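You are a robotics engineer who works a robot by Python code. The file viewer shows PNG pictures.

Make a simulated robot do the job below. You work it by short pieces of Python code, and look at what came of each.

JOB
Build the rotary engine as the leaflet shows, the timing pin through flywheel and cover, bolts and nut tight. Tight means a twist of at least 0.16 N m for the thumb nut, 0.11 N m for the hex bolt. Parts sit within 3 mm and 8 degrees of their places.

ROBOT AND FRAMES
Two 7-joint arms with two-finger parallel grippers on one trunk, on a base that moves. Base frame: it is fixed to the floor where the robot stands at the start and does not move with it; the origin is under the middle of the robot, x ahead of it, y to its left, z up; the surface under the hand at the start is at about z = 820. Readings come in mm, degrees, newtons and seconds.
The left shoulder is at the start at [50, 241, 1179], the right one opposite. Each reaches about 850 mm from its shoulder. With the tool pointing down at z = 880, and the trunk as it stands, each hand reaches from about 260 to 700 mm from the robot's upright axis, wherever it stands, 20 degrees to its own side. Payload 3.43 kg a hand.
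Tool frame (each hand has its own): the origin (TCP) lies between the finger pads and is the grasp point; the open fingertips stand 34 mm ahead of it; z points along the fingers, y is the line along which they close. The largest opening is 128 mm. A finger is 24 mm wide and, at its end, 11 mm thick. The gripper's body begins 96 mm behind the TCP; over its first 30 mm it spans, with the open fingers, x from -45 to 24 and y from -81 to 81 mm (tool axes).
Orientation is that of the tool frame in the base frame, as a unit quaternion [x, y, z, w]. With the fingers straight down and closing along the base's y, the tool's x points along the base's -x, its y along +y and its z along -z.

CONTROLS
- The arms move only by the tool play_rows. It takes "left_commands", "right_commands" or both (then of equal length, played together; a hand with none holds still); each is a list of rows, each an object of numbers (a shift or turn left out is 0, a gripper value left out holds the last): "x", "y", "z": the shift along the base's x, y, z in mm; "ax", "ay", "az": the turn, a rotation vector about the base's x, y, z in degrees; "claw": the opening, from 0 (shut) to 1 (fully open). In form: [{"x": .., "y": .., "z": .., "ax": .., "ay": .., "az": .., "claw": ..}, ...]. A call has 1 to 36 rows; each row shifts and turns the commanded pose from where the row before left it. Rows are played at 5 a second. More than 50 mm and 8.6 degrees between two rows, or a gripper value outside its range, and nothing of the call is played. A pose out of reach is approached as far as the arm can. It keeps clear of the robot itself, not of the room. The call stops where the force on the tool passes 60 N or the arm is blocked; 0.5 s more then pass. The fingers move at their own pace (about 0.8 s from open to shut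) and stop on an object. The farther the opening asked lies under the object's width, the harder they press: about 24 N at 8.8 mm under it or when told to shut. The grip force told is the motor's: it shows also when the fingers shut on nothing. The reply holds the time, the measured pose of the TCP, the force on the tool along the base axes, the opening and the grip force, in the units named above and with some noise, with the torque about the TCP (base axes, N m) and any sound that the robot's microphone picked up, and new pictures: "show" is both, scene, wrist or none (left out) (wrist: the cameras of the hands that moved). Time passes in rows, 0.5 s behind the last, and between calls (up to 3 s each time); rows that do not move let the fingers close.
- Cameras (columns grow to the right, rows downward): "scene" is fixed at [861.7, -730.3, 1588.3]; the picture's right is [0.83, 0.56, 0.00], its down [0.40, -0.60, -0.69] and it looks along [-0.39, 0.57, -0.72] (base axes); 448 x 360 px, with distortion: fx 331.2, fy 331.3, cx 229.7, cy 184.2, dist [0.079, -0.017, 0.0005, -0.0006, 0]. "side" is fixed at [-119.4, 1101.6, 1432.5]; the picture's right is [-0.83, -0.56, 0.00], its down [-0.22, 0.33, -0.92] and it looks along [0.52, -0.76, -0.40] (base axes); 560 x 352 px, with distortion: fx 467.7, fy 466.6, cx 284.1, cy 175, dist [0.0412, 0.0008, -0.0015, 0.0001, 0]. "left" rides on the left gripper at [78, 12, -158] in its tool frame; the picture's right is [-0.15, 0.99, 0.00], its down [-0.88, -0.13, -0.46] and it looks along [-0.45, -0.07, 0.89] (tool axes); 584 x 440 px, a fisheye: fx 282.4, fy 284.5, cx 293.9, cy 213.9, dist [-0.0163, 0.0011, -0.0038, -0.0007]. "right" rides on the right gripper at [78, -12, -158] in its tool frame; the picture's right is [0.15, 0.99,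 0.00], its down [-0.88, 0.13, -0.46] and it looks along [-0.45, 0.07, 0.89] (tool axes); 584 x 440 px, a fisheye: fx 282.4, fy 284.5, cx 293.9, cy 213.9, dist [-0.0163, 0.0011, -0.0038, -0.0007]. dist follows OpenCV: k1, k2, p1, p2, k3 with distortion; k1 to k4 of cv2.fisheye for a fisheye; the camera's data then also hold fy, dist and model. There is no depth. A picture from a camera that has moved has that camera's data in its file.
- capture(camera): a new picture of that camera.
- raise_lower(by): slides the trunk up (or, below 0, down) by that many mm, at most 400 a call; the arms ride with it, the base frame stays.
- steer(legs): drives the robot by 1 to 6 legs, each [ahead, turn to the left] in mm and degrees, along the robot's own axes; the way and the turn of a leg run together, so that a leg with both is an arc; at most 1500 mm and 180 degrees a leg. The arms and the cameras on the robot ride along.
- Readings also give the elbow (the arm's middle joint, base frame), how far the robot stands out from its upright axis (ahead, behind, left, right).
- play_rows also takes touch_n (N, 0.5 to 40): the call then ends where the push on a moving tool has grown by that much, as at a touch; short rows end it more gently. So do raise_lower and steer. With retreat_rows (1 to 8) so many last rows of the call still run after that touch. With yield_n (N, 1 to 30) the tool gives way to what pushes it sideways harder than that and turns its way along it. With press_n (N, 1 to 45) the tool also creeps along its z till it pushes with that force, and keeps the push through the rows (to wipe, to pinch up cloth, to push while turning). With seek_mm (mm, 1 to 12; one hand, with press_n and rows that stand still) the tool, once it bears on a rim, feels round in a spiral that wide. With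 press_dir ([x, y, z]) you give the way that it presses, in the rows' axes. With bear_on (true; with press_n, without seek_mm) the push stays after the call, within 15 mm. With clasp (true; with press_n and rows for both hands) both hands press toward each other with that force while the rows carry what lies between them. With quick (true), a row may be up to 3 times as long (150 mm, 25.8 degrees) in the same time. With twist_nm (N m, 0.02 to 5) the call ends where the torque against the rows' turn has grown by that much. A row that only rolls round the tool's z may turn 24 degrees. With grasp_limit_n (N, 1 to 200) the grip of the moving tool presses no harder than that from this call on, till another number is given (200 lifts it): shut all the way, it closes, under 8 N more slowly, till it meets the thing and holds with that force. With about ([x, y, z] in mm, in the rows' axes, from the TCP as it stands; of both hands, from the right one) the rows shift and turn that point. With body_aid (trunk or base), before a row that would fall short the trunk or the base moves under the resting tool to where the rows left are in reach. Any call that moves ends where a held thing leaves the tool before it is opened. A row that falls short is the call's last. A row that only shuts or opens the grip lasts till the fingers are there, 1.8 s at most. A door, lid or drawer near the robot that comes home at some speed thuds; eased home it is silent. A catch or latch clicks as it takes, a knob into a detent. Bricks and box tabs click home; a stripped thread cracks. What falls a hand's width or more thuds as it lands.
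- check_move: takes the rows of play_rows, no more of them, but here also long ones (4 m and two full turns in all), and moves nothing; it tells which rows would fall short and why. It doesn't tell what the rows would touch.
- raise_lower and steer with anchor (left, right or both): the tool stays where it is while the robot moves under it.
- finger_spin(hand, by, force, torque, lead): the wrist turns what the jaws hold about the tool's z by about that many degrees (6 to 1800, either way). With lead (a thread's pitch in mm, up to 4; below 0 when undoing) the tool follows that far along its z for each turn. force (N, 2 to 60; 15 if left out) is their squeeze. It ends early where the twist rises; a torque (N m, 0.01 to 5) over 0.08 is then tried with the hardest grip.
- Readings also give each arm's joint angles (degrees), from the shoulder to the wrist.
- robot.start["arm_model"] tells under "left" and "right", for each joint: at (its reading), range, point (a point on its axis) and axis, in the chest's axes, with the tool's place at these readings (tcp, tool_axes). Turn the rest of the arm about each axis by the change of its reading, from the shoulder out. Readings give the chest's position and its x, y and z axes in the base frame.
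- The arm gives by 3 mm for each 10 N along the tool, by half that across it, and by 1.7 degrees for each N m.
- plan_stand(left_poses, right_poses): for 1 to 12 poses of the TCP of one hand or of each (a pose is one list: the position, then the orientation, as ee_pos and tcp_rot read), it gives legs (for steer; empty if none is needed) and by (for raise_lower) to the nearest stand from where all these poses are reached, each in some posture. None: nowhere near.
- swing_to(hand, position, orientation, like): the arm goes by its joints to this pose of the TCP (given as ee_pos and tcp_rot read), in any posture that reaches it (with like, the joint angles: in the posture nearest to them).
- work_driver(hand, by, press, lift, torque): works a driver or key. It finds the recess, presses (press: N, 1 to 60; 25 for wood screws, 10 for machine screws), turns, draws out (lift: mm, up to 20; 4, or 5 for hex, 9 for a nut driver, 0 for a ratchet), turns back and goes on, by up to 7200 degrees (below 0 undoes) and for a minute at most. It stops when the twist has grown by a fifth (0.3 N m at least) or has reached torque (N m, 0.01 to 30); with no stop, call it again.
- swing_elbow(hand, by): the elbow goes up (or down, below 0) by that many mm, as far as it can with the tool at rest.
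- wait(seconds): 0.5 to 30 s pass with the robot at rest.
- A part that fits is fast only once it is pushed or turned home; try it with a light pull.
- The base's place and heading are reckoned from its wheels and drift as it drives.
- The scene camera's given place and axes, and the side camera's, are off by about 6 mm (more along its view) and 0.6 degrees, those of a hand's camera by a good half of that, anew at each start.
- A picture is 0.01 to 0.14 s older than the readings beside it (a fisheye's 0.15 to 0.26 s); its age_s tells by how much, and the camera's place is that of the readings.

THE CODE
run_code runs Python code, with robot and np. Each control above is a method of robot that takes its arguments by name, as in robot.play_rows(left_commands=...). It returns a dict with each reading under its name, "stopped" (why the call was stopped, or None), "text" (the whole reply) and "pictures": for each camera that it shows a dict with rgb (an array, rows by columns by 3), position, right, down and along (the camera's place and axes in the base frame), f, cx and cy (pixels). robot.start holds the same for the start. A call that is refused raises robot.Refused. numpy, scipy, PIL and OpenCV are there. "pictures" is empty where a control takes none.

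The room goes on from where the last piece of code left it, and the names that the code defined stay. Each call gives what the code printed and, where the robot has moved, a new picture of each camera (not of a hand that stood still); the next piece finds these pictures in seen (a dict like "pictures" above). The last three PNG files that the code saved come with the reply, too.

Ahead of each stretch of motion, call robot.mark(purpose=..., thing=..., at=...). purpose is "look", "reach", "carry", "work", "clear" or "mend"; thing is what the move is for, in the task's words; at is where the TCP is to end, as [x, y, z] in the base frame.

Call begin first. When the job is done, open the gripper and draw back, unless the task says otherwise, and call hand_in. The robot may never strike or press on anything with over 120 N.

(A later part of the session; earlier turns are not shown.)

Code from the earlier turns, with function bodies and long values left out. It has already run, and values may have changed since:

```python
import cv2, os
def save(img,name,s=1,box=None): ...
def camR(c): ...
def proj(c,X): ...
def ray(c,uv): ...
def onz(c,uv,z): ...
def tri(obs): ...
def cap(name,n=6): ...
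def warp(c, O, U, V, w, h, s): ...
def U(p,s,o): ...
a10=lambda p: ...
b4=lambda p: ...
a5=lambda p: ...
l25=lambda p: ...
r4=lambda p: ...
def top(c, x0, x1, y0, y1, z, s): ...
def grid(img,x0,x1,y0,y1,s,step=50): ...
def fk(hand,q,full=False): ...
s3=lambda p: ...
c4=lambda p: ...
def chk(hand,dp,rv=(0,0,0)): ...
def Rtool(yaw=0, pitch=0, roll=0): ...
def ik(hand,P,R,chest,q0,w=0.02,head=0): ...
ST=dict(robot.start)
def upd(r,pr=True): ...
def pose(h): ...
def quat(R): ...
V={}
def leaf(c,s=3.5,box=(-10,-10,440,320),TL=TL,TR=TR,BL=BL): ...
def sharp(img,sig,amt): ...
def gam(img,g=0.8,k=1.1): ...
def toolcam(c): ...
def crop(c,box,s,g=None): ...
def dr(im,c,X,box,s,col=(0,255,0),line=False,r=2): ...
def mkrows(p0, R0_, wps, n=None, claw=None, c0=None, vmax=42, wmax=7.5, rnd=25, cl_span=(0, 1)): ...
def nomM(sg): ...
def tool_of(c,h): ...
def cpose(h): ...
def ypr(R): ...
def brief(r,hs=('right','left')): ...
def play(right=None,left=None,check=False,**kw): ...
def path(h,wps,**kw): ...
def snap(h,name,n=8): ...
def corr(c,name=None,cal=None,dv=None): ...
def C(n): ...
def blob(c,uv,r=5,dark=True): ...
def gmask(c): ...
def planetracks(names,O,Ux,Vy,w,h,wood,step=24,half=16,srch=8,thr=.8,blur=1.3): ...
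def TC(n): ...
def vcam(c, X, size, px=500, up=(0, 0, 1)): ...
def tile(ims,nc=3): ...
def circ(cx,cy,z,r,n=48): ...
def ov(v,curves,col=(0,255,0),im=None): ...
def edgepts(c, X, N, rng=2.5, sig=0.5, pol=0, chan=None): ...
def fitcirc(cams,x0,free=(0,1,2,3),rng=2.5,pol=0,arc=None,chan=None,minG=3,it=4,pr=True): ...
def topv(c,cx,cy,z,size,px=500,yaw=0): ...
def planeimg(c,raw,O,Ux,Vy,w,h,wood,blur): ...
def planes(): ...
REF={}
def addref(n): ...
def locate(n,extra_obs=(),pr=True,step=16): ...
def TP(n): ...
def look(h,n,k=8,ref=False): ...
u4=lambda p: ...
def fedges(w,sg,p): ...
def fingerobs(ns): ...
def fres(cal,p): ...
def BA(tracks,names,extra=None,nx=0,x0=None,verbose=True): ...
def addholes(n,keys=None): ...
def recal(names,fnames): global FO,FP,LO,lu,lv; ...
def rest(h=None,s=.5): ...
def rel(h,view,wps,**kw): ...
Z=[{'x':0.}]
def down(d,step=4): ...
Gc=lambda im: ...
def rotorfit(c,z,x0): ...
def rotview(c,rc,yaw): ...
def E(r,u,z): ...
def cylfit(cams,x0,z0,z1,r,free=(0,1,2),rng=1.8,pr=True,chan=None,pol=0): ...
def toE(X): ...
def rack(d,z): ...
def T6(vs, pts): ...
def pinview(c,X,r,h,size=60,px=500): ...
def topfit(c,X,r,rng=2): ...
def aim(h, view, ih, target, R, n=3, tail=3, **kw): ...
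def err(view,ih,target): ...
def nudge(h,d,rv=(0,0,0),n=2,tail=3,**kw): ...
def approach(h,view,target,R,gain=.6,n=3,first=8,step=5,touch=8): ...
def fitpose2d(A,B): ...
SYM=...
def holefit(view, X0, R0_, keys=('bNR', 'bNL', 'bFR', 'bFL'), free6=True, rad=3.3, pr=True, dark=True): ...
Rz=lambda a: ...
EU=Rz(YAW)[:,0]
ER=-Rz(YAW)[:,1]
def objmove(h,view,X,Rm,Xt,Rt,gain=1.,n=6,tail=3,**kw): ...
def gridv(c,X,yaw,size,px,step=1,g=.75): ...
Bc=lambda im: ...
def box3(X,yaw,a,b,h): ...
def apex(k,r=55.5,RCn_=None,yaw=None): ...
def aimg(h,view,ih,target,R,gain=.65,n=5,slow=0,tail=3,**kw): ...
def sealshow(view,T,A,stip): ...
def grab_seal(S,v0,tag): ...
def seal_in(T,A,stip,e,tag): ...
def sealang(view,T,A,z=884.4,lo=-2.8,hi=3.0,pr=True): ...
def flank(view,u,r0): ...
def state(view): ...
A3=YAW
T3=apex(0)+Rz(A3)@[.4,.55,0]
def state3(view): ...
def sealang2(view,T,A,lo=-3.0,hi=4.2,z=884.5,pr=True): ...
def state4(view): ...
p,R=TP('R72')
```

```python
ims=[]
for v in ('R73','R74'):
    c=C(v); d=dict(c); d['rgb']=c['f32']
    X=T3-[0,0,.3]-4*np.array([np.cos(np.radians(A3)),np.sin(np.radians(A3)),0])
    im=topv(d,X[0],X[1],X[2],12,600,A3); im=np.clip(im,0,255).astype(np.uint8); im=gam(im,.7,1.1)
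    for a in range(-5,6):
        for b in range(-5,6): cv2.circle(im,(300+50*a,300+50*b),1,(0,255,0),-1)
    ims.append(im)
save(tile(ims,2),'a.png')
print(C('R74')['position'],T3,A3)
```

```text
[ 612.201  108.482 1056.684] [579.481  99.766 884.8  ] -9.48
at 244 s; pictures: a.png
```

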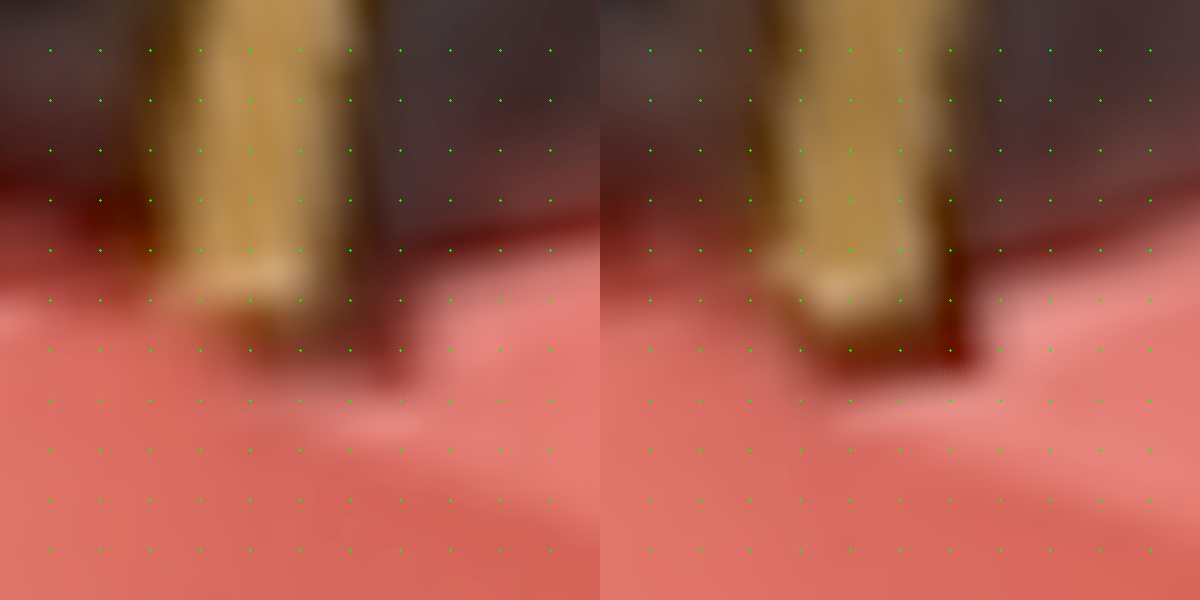

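```python
d1=-0.25*ER; d2=0.7*EU
rows=[dict(x=d1[0]/2,y=d1[1]/2,az=0.35)]*2+Z+[dict(x=d2[0]/2,y=d2[1]/2)]*2+Z*3
play(right=[dict(r) for r in rows])
look('right','R75'); state4('R75')
def zoom3(vs):
    ims=[]
    for v in vs:
        c=C(v); d=dict(c); d['rgb']=c['f32']
        X=T3-[0,0,.3]-4*np.array([np.cos(np.radians(A3)),np.sin(np.radians(A3)),0])
        im=topv(d,X[0],X[1],X[2],12,600,A3); im=np.clip(im,0,255).astype(np.uint8); im=gam(im,.7,1.1)
        for a in range(-5,6):
            for b in range(-5,6): cv2.circle(im,(300+50*a,300+50*b),1,(0,255,0),-1)
        ims.append(im)
    save(tile(ims,len(ims)),'b.png')
zoom3(['R74','R75'])
```

```text
t=245.6 stopped=None
 right p=[535.  105.4 900.7] ypr=[172.18  -0.2    0.01] F=[1.3, -2.0, 0.3] T=[0.05, -0.06, -0.07] w=95.6 gf=7.1 q=[ 105    7 -113  100  -78   68  106]
 right joints allow a turn about the tool's z of: [70.0, -270.0]
R75 pts 95 med 0.15 dv [-0.75  0.88  0.4   0.04 -0.03  0.06] TCP [534.35 106.31 901.08] ypr [172.23  -0.23  -0.04]
R75 ang 1.4 off 0.87 rms 0.04
R75 ang -5.0 off 0.92 rms 0.03
R75 ang -6.2 off 0.60 rms 0.04
rotor [  0.4  -10.02]
at 246 s; pictures: scene, side, a.png, b.png
```

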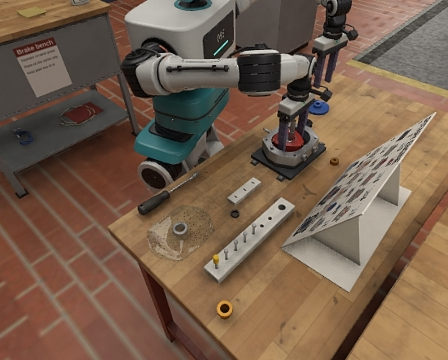

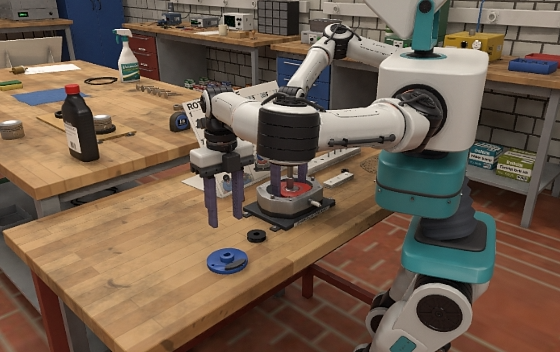

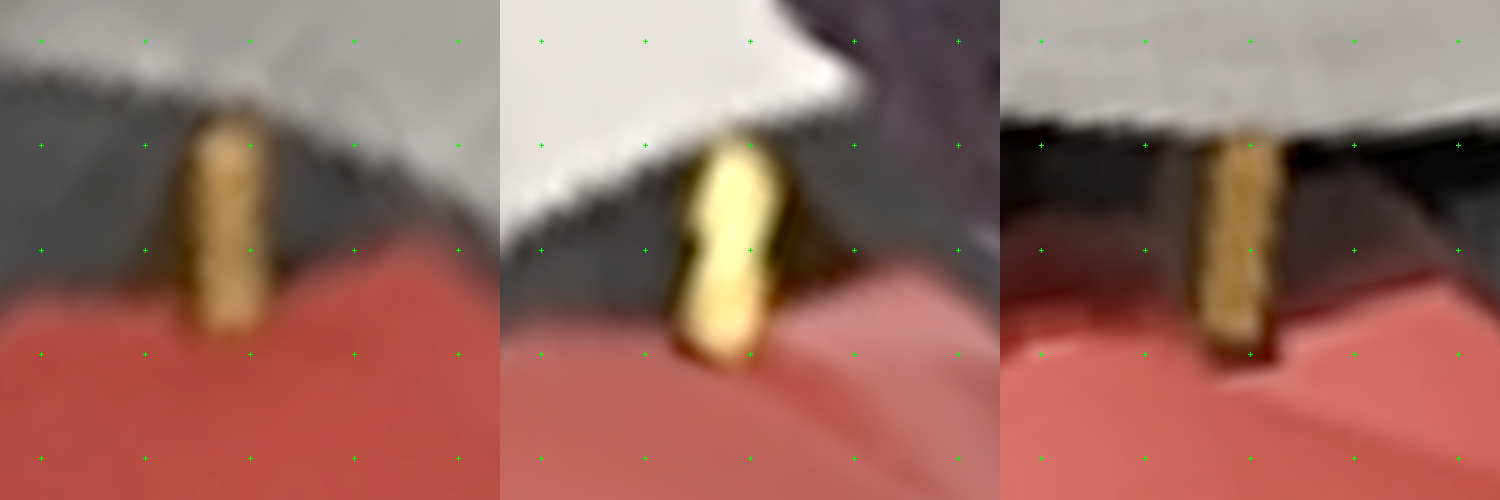

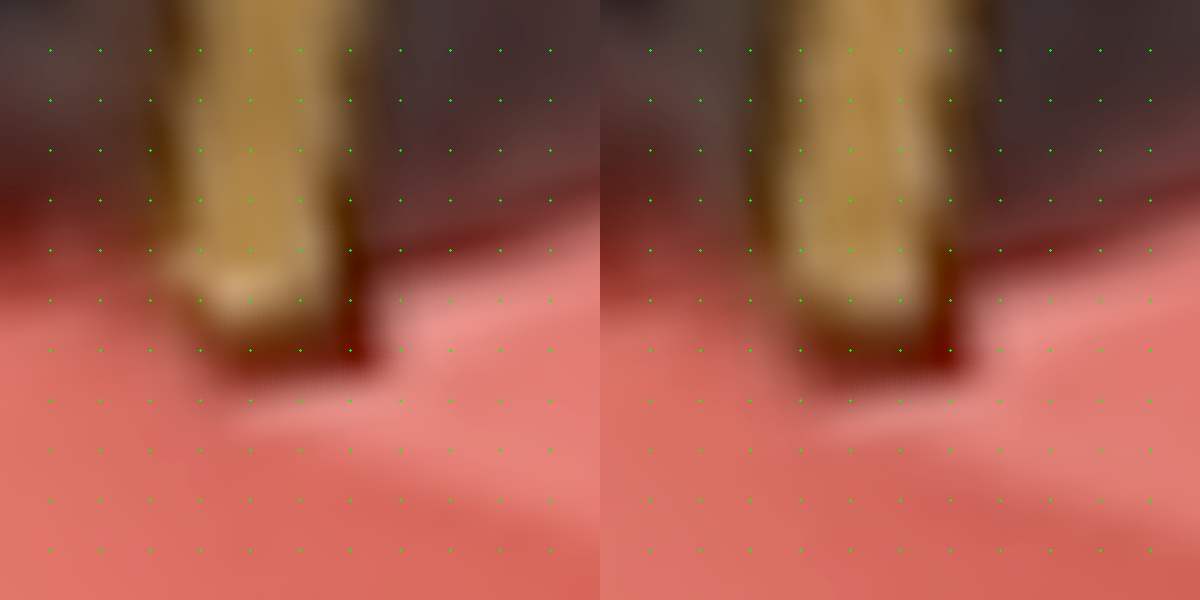

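```python
print(ST['right_mean force'])
nudge('right',0.9*EU-0.2*ER,n=3)
print(ST['right_mean force'])
look('right','R76'); state4('R76'); zoom3(['R75','R76'])
```

```text
[1.6, -2.16, 0.73]
t=246.9 stopped=None
 right p=[534.3 106.8 902. ] ypr=[172.31  -0.04  -0.09] F=[-0.7, -2.9, -1.5] T=[0.0, -0.03, -0.02] w=95.6 gf=6.3 q=[ 105    7 -113  100  -78   68  106]
 right joints allow a turn about the tool's z of: [70.0, -270.0]
[0.57, -2.23, -1.78]
R76 pts 89 med 0.17 dv [ 0.29  0.42 -0.76 -0.11 -0.11  0.05] TCP [534.89 106.8  901.13] ypr [172.36  -0.16   0.  ]
R76 ang -0.1 off 1.01 rms 0.06
R76 ang -4.4 off 0.60 rms 0.02
R76 ang -5.1 off 0.81 rms 0.06
rotor [-0.13 -9.65]
at 247 s; pictures: scene, side, a.png, b.png
```

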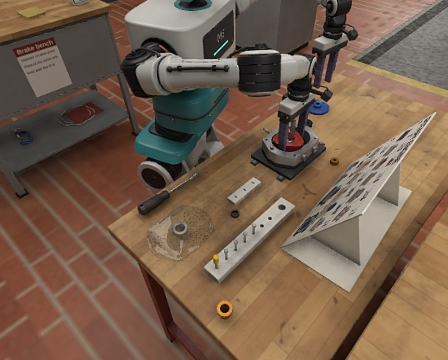

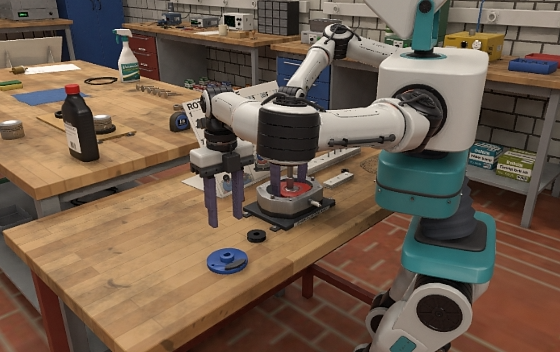

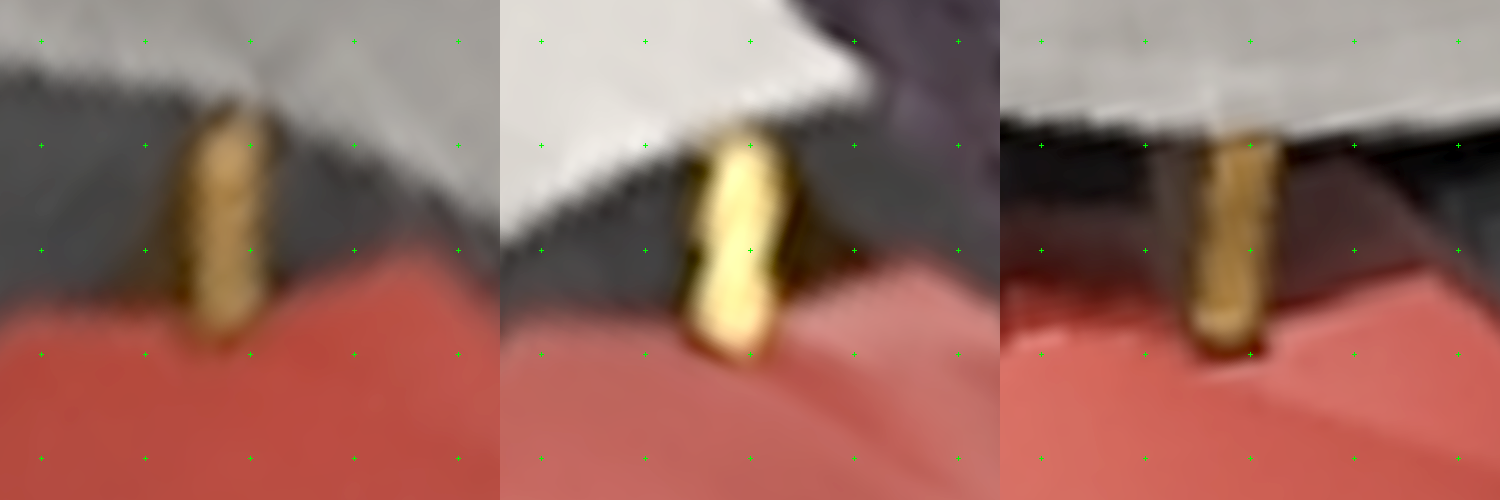

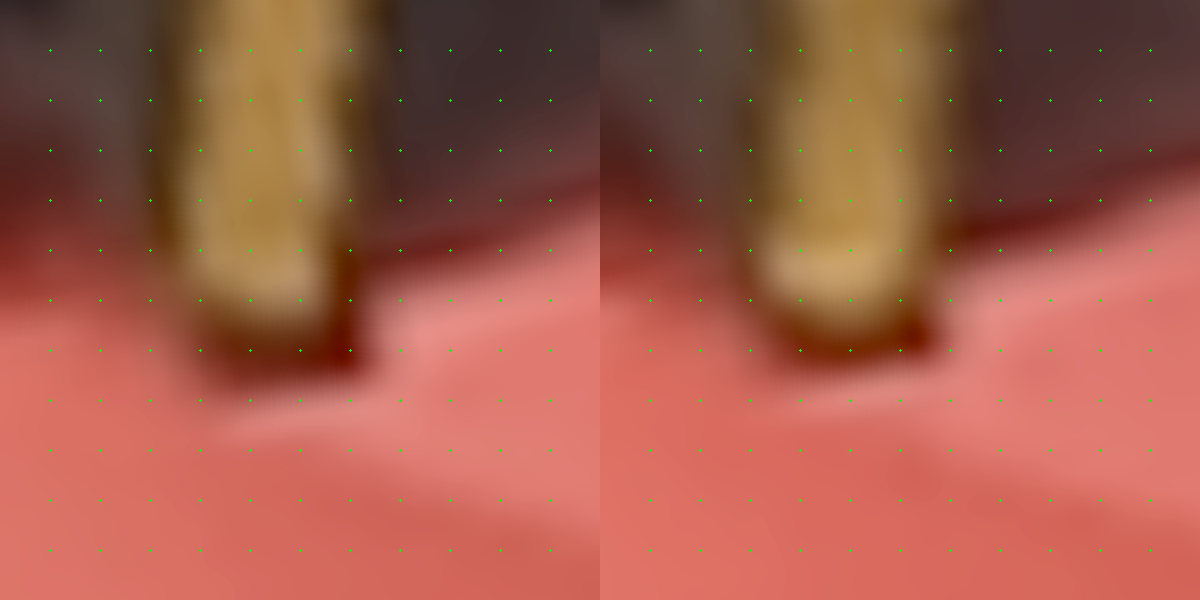

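```python
nudge('right',0.3*EU+0.2*ER,rv=(0,0,-1.3),n=3)
print(ST['right_mean force'])
look('right','R77'); state4('R77'); zoom3(['R76','R77'])
```

```text
t=248.2 stopped=None
 right p=[536.  105.4 901.2] ypr=[171.54  -0.13   0.03] F=[-1.2, 0.3, -1.7] T=[-0.02, 0.01, -0.01] w=95.2 gf=6.5 q=[ 105    7 -113  100  -78   68  107]
 right joints allow a turn about the tool's z of: [90.0, -280.0]
[-1.0, 0.8, -1.89]
R77 pts 92 med 0.16 dv [-0.69  0.95  0.06  0.02 -0.03 -0.03] TCP [535.39 106.48 901.24] ypr [171.51  -0.16   0.01]
R77 ang -0.7 off 1.03 rms 0.04
R77 ang -1.8 off 0.09 rms 0.04
R77 ang -3.6 off 0.55 rms 0.05
rotor [-0.09 -9.45]
at 248 s; pictures: scene, side, a.png, b.png
```

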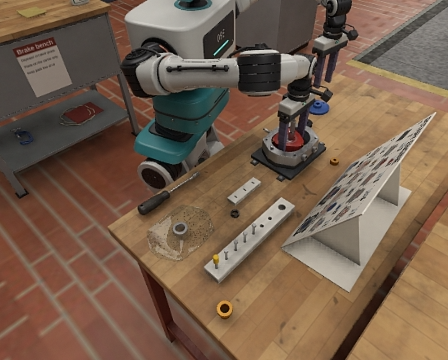

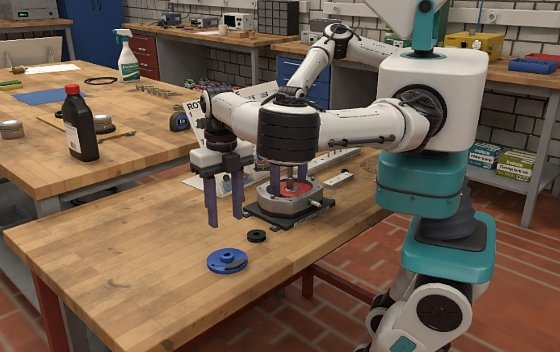

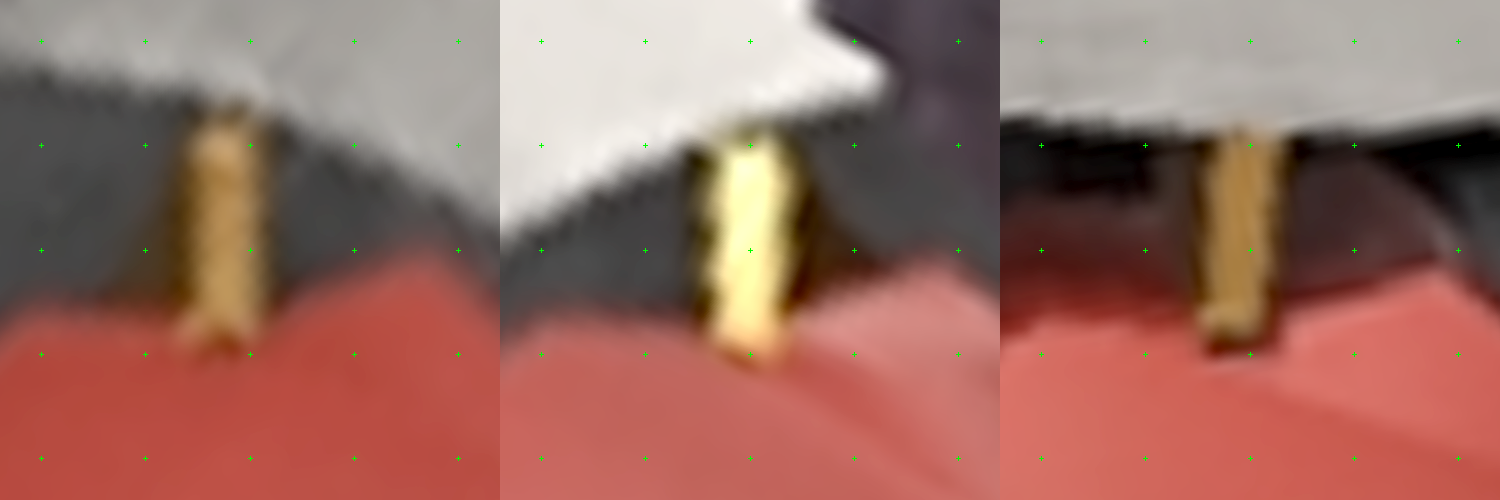

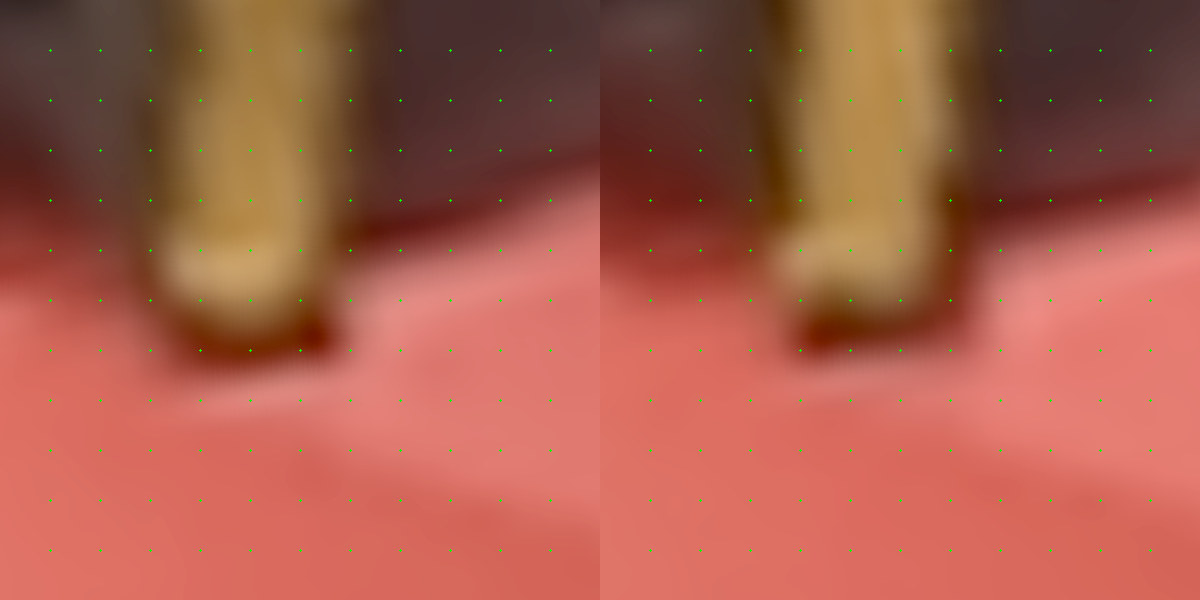

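```python
nudge('right',0.1*ER,rv=(0,0,-0.55),n=2)
print(ST['right_mean force'])
look('right','R78'); state4('R78'); zoom3(['R77','R78'])
```

```text
t=249.3 stopped=None
 right p=[534.9 105.2 902.3] ypr=[170.98  -0.23  -0.04] F=[-0.6, -1.0, -2.5] T=[0.01, -0.02, 0.03] w=95.0 gf=5.6 q=[ 105    7 -113  100  -78   68  107]
 right joints allow a turn about the tool's z of: [90.0, -280.0]
[-0.03, -0.16, -1.96]
R78 pts 93 med 0.18 dv [ 0.44  1.35 -0.87 -0.05 -0.02  0.06] TCP [535.42 106.27 901.38] ypr [171.04  -0.26   0.01]
R78 ang 1.3 off 0.88 rms 0.04
R78 ang -1.3 off 0.09 rms 0.02
R78 ang -4.1 off 0.33 rms 0.05
rotor [-0.03 -9.68]
at 249 s; pictures: scene, side, a.png, b.png
```

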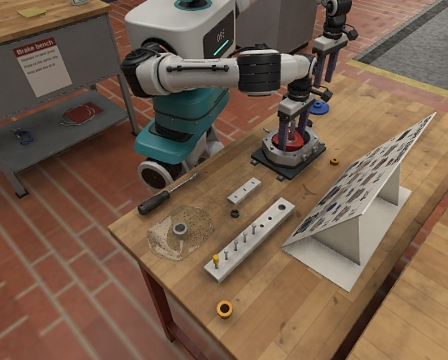

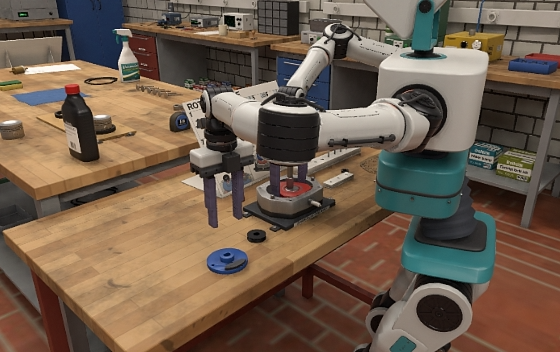

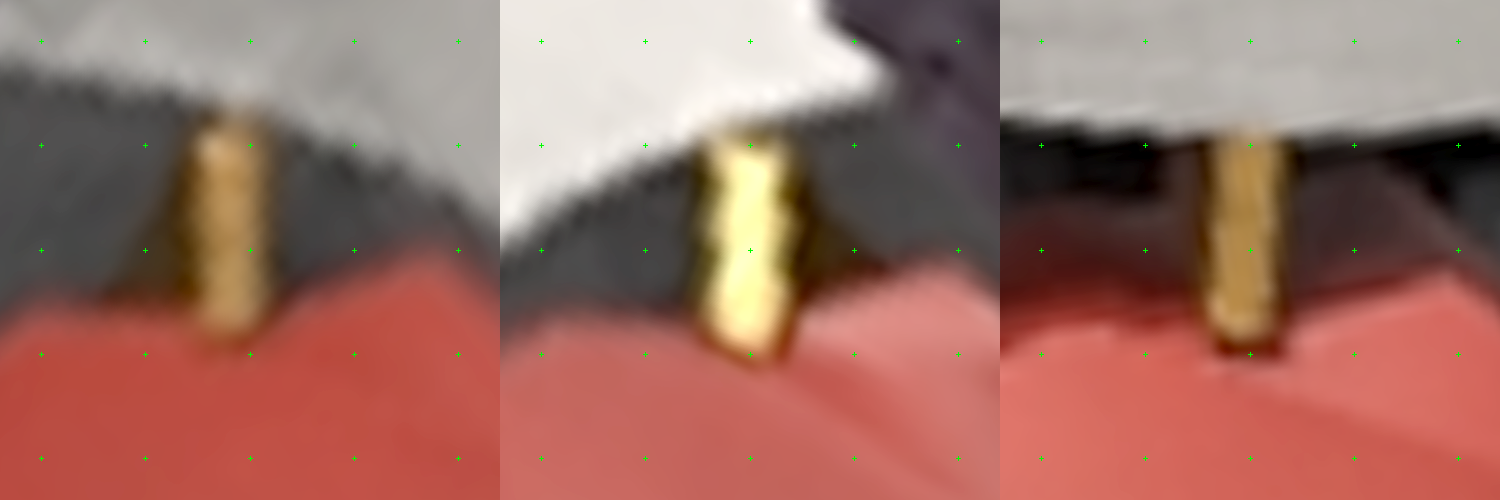

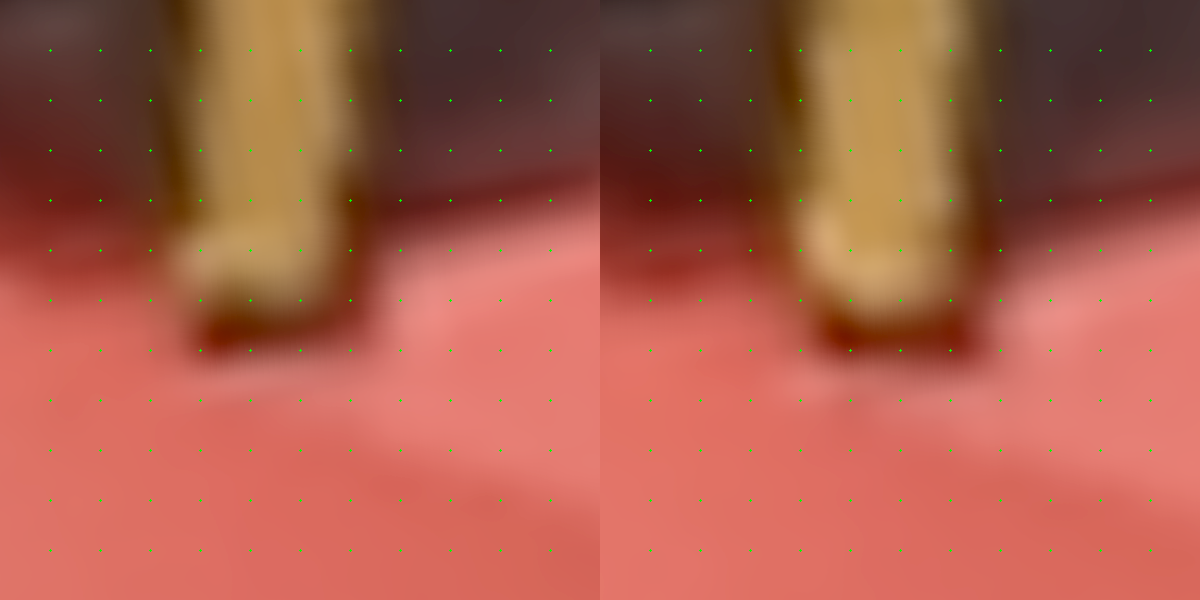

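```python
sealang2('R78',T3,A3,-2.6,3.0)
robot.mark(purpose='clear',thing='rotor',at=[535,106,901])
play(right=[{'claw':107/128}]+Z*3,grasp_limit_n=200)
look('right','R79',ref=False); state4('R79'); sealang2('R79',T3,A3,-2.6,3.0)
print(sorted(V.keys()))
```

```text
R78 ang -4.1 off 0.31 rms 0.03
t=250.7 stopped=None
 right p=[536.  105.6 903. ] ypr=[170.47  -0.21  -0.01] F=[0.8, 0.2, 0.3] T=[-0.03, 0.01, -0.01] w=106.9 gf=0.0 q=[ 105    7 -113  100  -78   68  108]
 right joints allow a turn about the tool's z of: [90.0, -280.0]
R79 pts 97 med 0.17 dv [-0.49  0.97 -0.5  -0.03 -0.01  0.07] TCP [535.59 106.37 902.5 ] ypr [170.54  -0.23   0.01]
R79 ang -1.0 off 0.56 rms 0.07
R79 ang -1.6 off 0.05 rms 0.02
R79 ang -3.5 off 0.37 rms 0.04
rotor [-0.15 -9.59]
R79 ang -3.7 off 0.36 rms 0.04
['L0', 'L10', 'L11', 'L12', 'L13', 'L14', 'L2', 'L3d', 'L4', 'L5', 'L6', 'L7', 'L8', 'L9', 'R0', 'R1', 'R10', 'R11', 'R12', 'R13', 'R14', 'R15', 'R16', 'R17', 'R18', 'R19', 'R2', 'R20', 'R21', 'R22', 'R23', 'R24', 'R25', 'R26', 'R27', 'R28', 'R29', 'R3', 'R30', 'R31', 'R32', 'R33', 'R34', 'R35', 'R36', 'R37', 'R38', 'R39', 'R4', 'R40', 'R41', 'R42', 'R43a', 'R43b', 'R44', 'R45', 'R46', 'R47', 'R48', 'R49', 'R4d', 'R5', 'R50', 'R51', 'R52', 'R53', 'R54', 'R55', 'R56', 'R57', 'R58', 'R59', 'R6', 'R60', 'R61', 'R62', 'R63', 'R64', 'R65', 'R66', 'R67', 'R68', 'R69', 'R7', 'R70', 'R71', 'R72', 'R73', 'R74', 'R75', 'R76', 'R77', 'R78', 'R79', 'R8', 'R9', 'scene', 'side']
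at 251 s; pictures: scene, right, side, a.png
```

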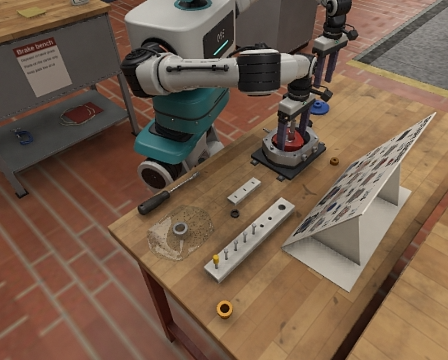

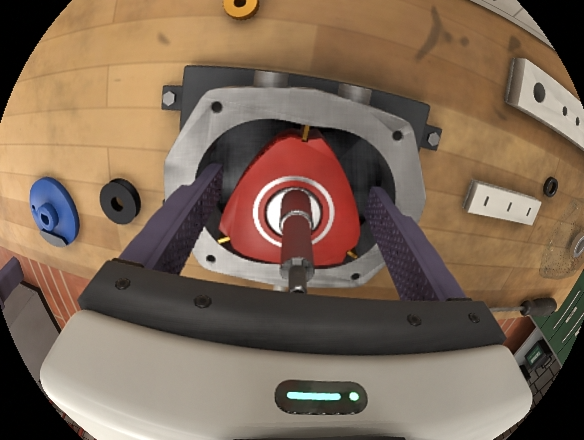

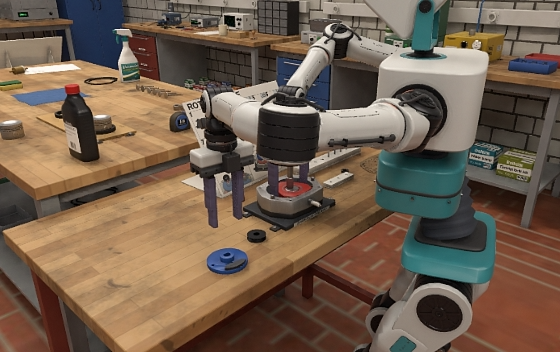

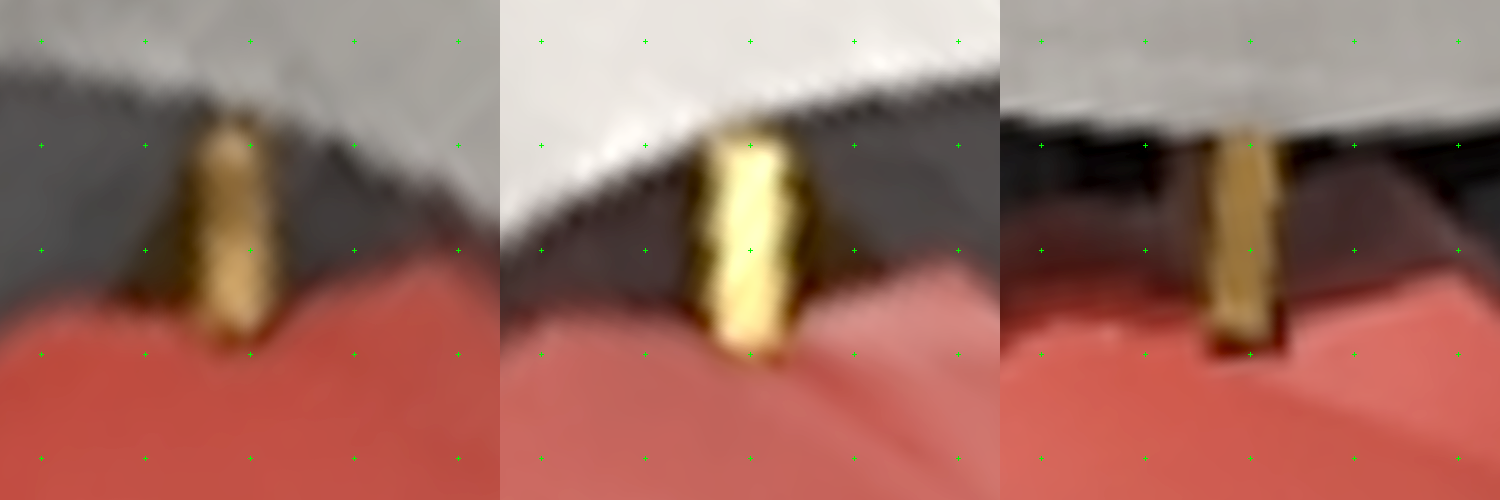

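```python
ims=[]
for v in ['R0','R57','R43a','R16','R24']:
    c=C(v); print(v,c['position'].round(0))
    ims.append(gam(topv(c,437,-357,827,260,520,0)))
sc=corr(cap('scene')); ims.append(gam(topv(sc,437,-357,827,260,520,0)))
save(tile(ims,3),'a.png')
print(SYM)
```

```text
R0 [ 290. -363. 1234.]
R57 [ 418. -172. 1042.]
R43a [ 425. -132. 1055.]
R16 [ 543. -194. 1091.]
R24 [ 540. -232. 1088.]
{'bNR': (-57.2, -58.1), 'bNL': (-57.2, 58.1), 'bFR': (57.2, -58.1), 'bFL': (57.2, 58.1), 'dR': (-14.3, -82.2), 'dL': (-14.3, 82.2), 'c': (0, 0)}
at 251 s; pictures: a.png
```

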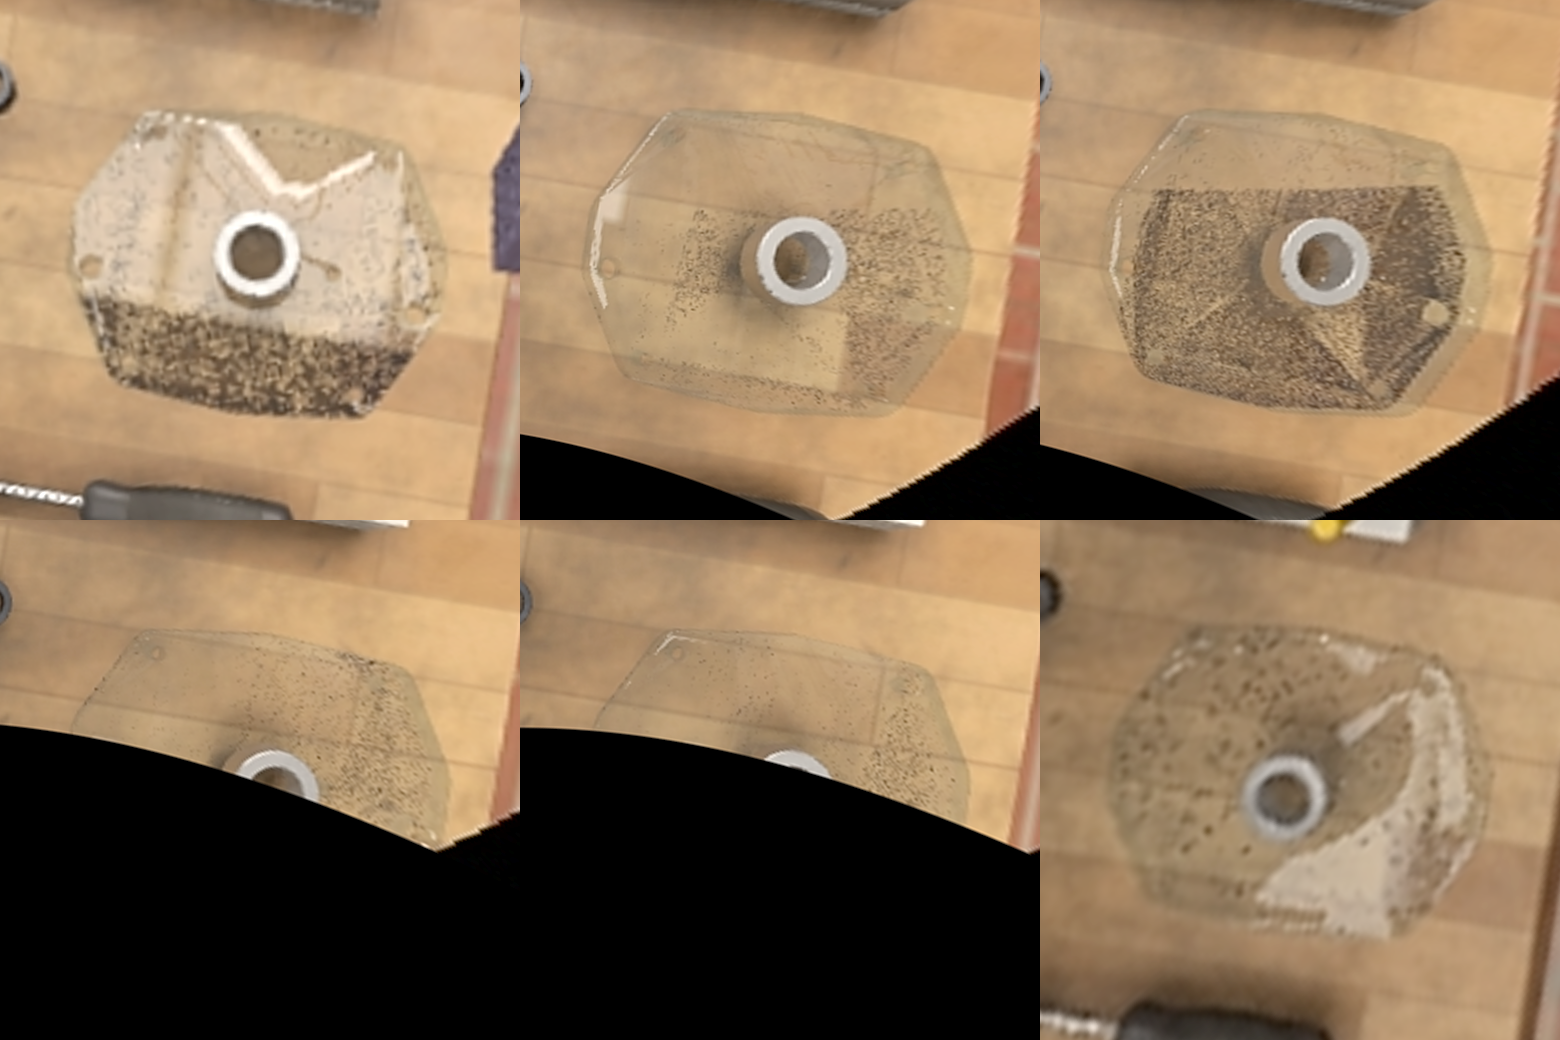

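```python
cams=[C(v) for v in ('R0','R57','R43a')]
Bc=lambda im: im[...,2]-0.6*im[...,0]
ho=fitcirc(cams,[437,-357,841,21],rng=3,pol=-1,chan=Bc,arc=(-1,0.2))
hi_=fitcirc(cams,[*ho[:3],14],rng=2.5,pol=1,chan=lambda im:im[...,2])
ims=[]
for c in cams:
    v=vcam(c,[ho[0],ho[1],835],80,500); im=gam(v['rgb']).copy()
    for X in (circ(*ho),circ(*hi_),circ(ho[0],ho[1],827,ho[3]),circ(ho[0],ho[1],819,hi_[3])):
        for u in proj(v,X): cv2.circle(im,(int(round(u[0])),int(round(u[1]))),1,(0,255,0),-1)
    ims.append(im)
save(tile(ims,3),'a.png')
print(list(REF))
```

```text
circle [ 435.34 -355.89  840.99   20.37] n 124 med 0.13
circle [ 435.53 -355.77  840.36   13.46] n 219 med 0.2
['R0', 'L0', 'R1', 'R2', 'L2', 'R3', 'R4d', 'L3d', 'R6', 'R8', 'R16', 'R19', 'R27', 'L5', 'R30', 'L9', 'L14', 'R39', 'R45', 'R50', 'R59']
at 251 s; pictures: a.png
```

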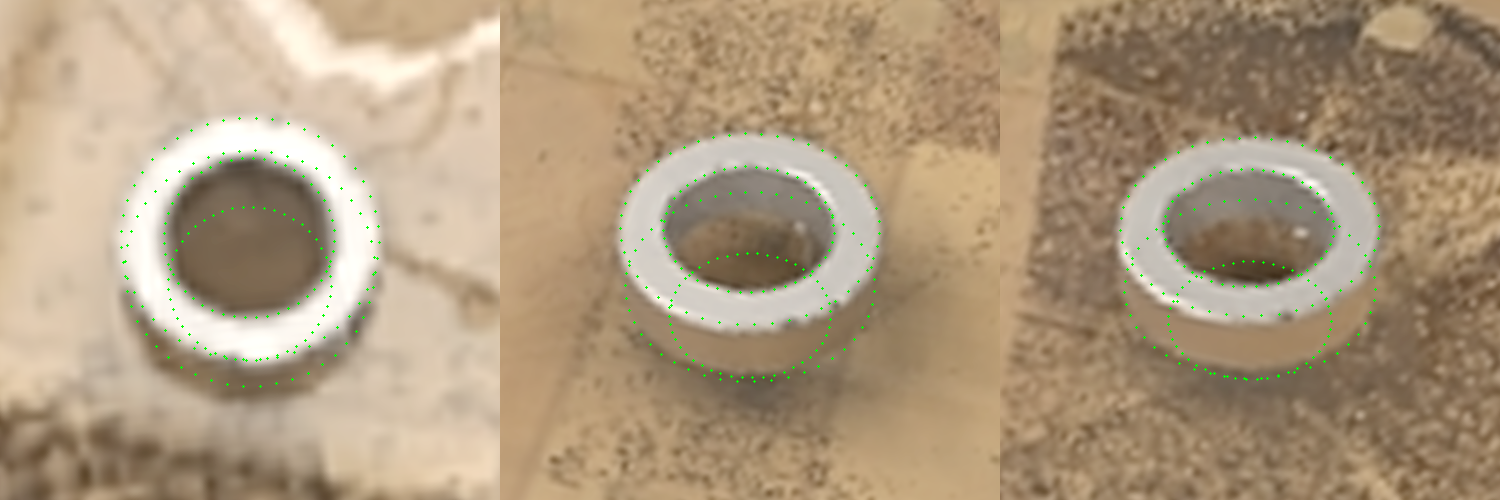

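```python
CV=np.array([435.3,-355.8,840.6])
robot.mark(purpose='reach',thing='clear cover',at=[435.3,-355.8,863])
p,R=TP('R79')
Rc=Rtool(171.3)
rows=rel('right','R79',[(p+[0,0,55],None),([505,108,1015],None),([445,-200,1000],Rc),([CV[0],CV[1],925],Rc)],claw=66,cl_span=(.5,.9),rnd=35)
print(len(rows))
P=p+np.cumsum([[r['x'],r['y'],r['z']] for r in rows],0); print(P.round(0)[:10])
play(right=rows+Z*3,check=True)
look('right','R80')
save(gam(topv(C('R80'),CV[0],CV[1],827,230,920,0)),'a.png')
```

```text
17
[[ 536.  106.  913.]
 [ 535.  106.  944.]
 [ 523.  107.  981.]
 [ 506.  100. 1009.]
 [ 497.   66. 1013.]
 [ 489.   26. 1011.]
 [ 481.  -13. 1009.]
 [ 474.  -53. 1007.]
 [ 466.  -93. 1005.]
 [ 458. -133. 1003.]]
CHECK: right hand would fall short: row 11, 12, 13, 14, 15, 16 (row 11: joint 4 at its end (1 is at the shoulder); short by 36.0 mm and 0.0 degrees; another posture of the arm reaches the last pose; with body_aid the robot looks for a place from which the rows are in reach)
R80 pts 95 med 0.17 dv [-0.47  0.96 -0.49 -0.03 -0.01  0.07] TCP [535.6  106.37 902.51] ypr [170.54  -0.22   0.01]
at 251 s; pictures: scene, side, a.png
```

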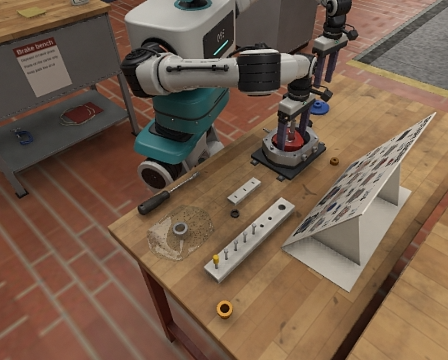

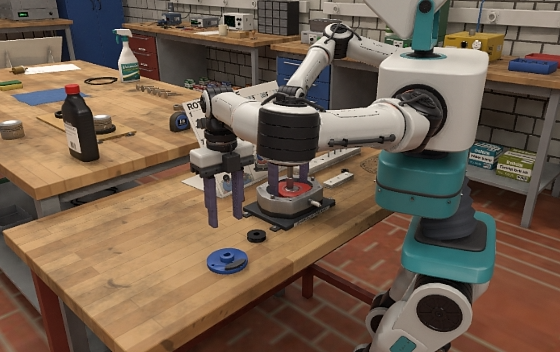

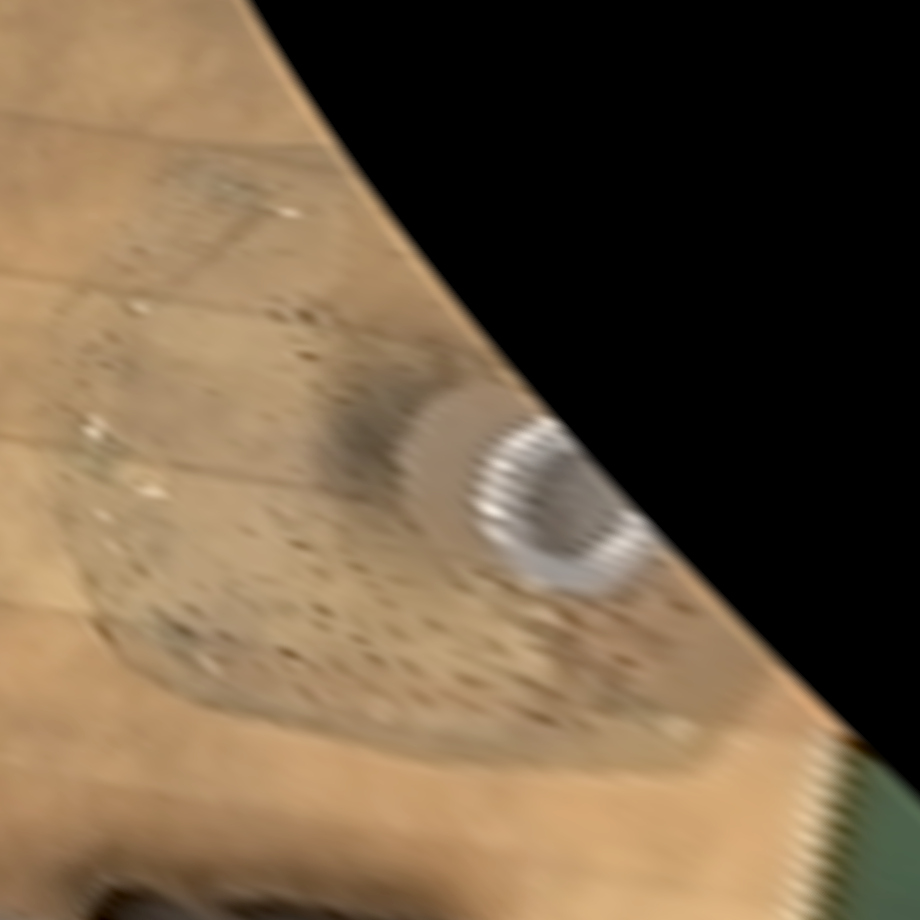

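```python
print({k:v for k,v in ST.items() if 'chest' in k or 'trunk' in k or 'base' in k})
print([(j['range']) for j in robot.start['arm_model']['right']['joints']] if 'joints' in robot.start['arm_model']['right'] else robot.start['arm_model']['right'])
for wps in ([(p+[0,0,55],None),([505,108,1015],None),([540,-60,1000],Rc),([520,-280,950],Rc),([CV[0],CV[1],925],Rc)],
            [(p+[0,0,55],None),([505,108,1015],None),([540,-60,1000],Rc),([520,-280,920],Rc),([CV[0],CV[1],900],Rc),([CV[0],CV[1],863],Rc)]):
    rows=rel('right','R79',wps,claw=66,cl_span=(.5,.9),rnd=35)
    print(robot.check_move(right_commands=rows)['text'])
```

```text
{'trunk travel left (down, up)': [-345.0, 57.0], 'chest position': [158.9, 17.1, 1174.7], 'chest axes': [[0.9809, 0.1945, 0.0], [-0.1945, 0.9809, 0.0], [0.0, 0.0, 1.0]]}
{'at': [-15.58, 119.7, 26.3, 114.81, -60.7, 85.28, -145.5], 'range': [[-66.0, 170.0], [-23.0, 147.0], [-147.0, 147.0], [2.0, 144.0], [-164.0, 164.0], [-115.0, 115.0], [-172.0, 172.0]], 'point': [[50.0, -176.8, 0.0], [50.0, -241.2, 0.0], [62.4, -321.9, 44.4], [110.6, -506.0, 150.5], [200.0, -465.9, 152.4], [367.7, -350.9, 135.6], [367.7, -350.9, 80.6]], 'axis': [[0.0, -1.0, 0.0], [-0.9632, 0.0, 0.2686], [0.1331, -0.8686, 0.4772], [-0.2176, 0.4442, 0.8691], [0.8219, 0.5637, -0.0823], [-0.5656, 0.8247, 0.0001], [-0.0001, 0.0001, -1.0]], 'slides': [False, False, False, False, False, False, False], 'tcp': [367.7, -350.8, -100.4], 'tool_axes': [[-1.0, 0.001, 0.0001], [0.001, 1.0, 0.0001], [-0.0001, 0.0001, -1.0]]}
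every row is in reach
every row is in reach
at 251 s; pictures: scene, side
```

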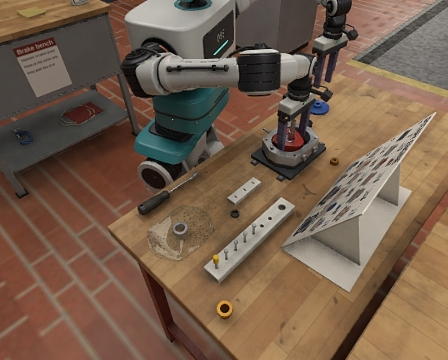

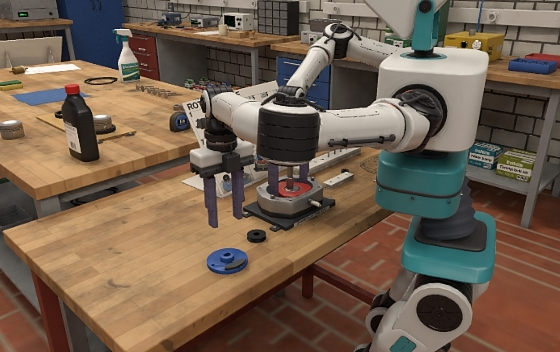

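```python
wps=[(p+[0,0,55],None),([530,106,1030],None),([525,-60,1010],Rc),([500,-280,950],Rc),([CV[0],CV[1],920],Rc)]
rows=rel('right','R79',wps,claw=66,cl_span=(.45,.9),rnd=30)
P=p+np.cumsum([[r['x'],r['y'],r['z']] for r in rows],0); print(P.round(0))
r=play(right=rows+Z*3,check=True)
if r is not None:
    look('right','R80')
    save(gam(topv(C('R80'),CV[0],CV[1],827,230,920,0)),'a.png')
```

```text
[[ 536.  106.  913.]
 [ 535.  106.  945.]
 [ 533.  106.  987.]
 [ 530.  101. 1023.]
 [ 529.   65. 1025.]
 [ 528.   24. 1020.]
 [ 526.  -18. 1015.]
 [ 525.  -59. 1009.]
 [ 521. -100.  999.]
 [ 516. -140.  988.]
 [ 511. -180.  977.]
 [ 507. -220.  966.]
 [ 502. -260.  955.]
 [ 486. -295.  944.]
 [ 461. -326.  932.]
 [ 441. -349.  923.]
 [ 435. -356.  920.]]
t=255.2 stopped=None
 right p=[ 432.5 -355.3  921.4] ypr=[171.2   -0.05   0.1 ] F=[1.1, -0.2, -0.2] T=[-0.01, -0.01, -0.03] w=65.8 gf=0.1 q=[ 112  122 -109  143  -97   99   43]
 right joints allow a turn about the tool's z of: [130.0, -210.0]
R80 pts 90 med 0.21 dv [-0.58 -0.17 -1.18 -0.02 -0.    0.4 ] TCP [ 431.89 -356.11  920.17] ypr [171.6   -0.05   0.11]
at 255 s; pictures: scene, right, side, a.png
```

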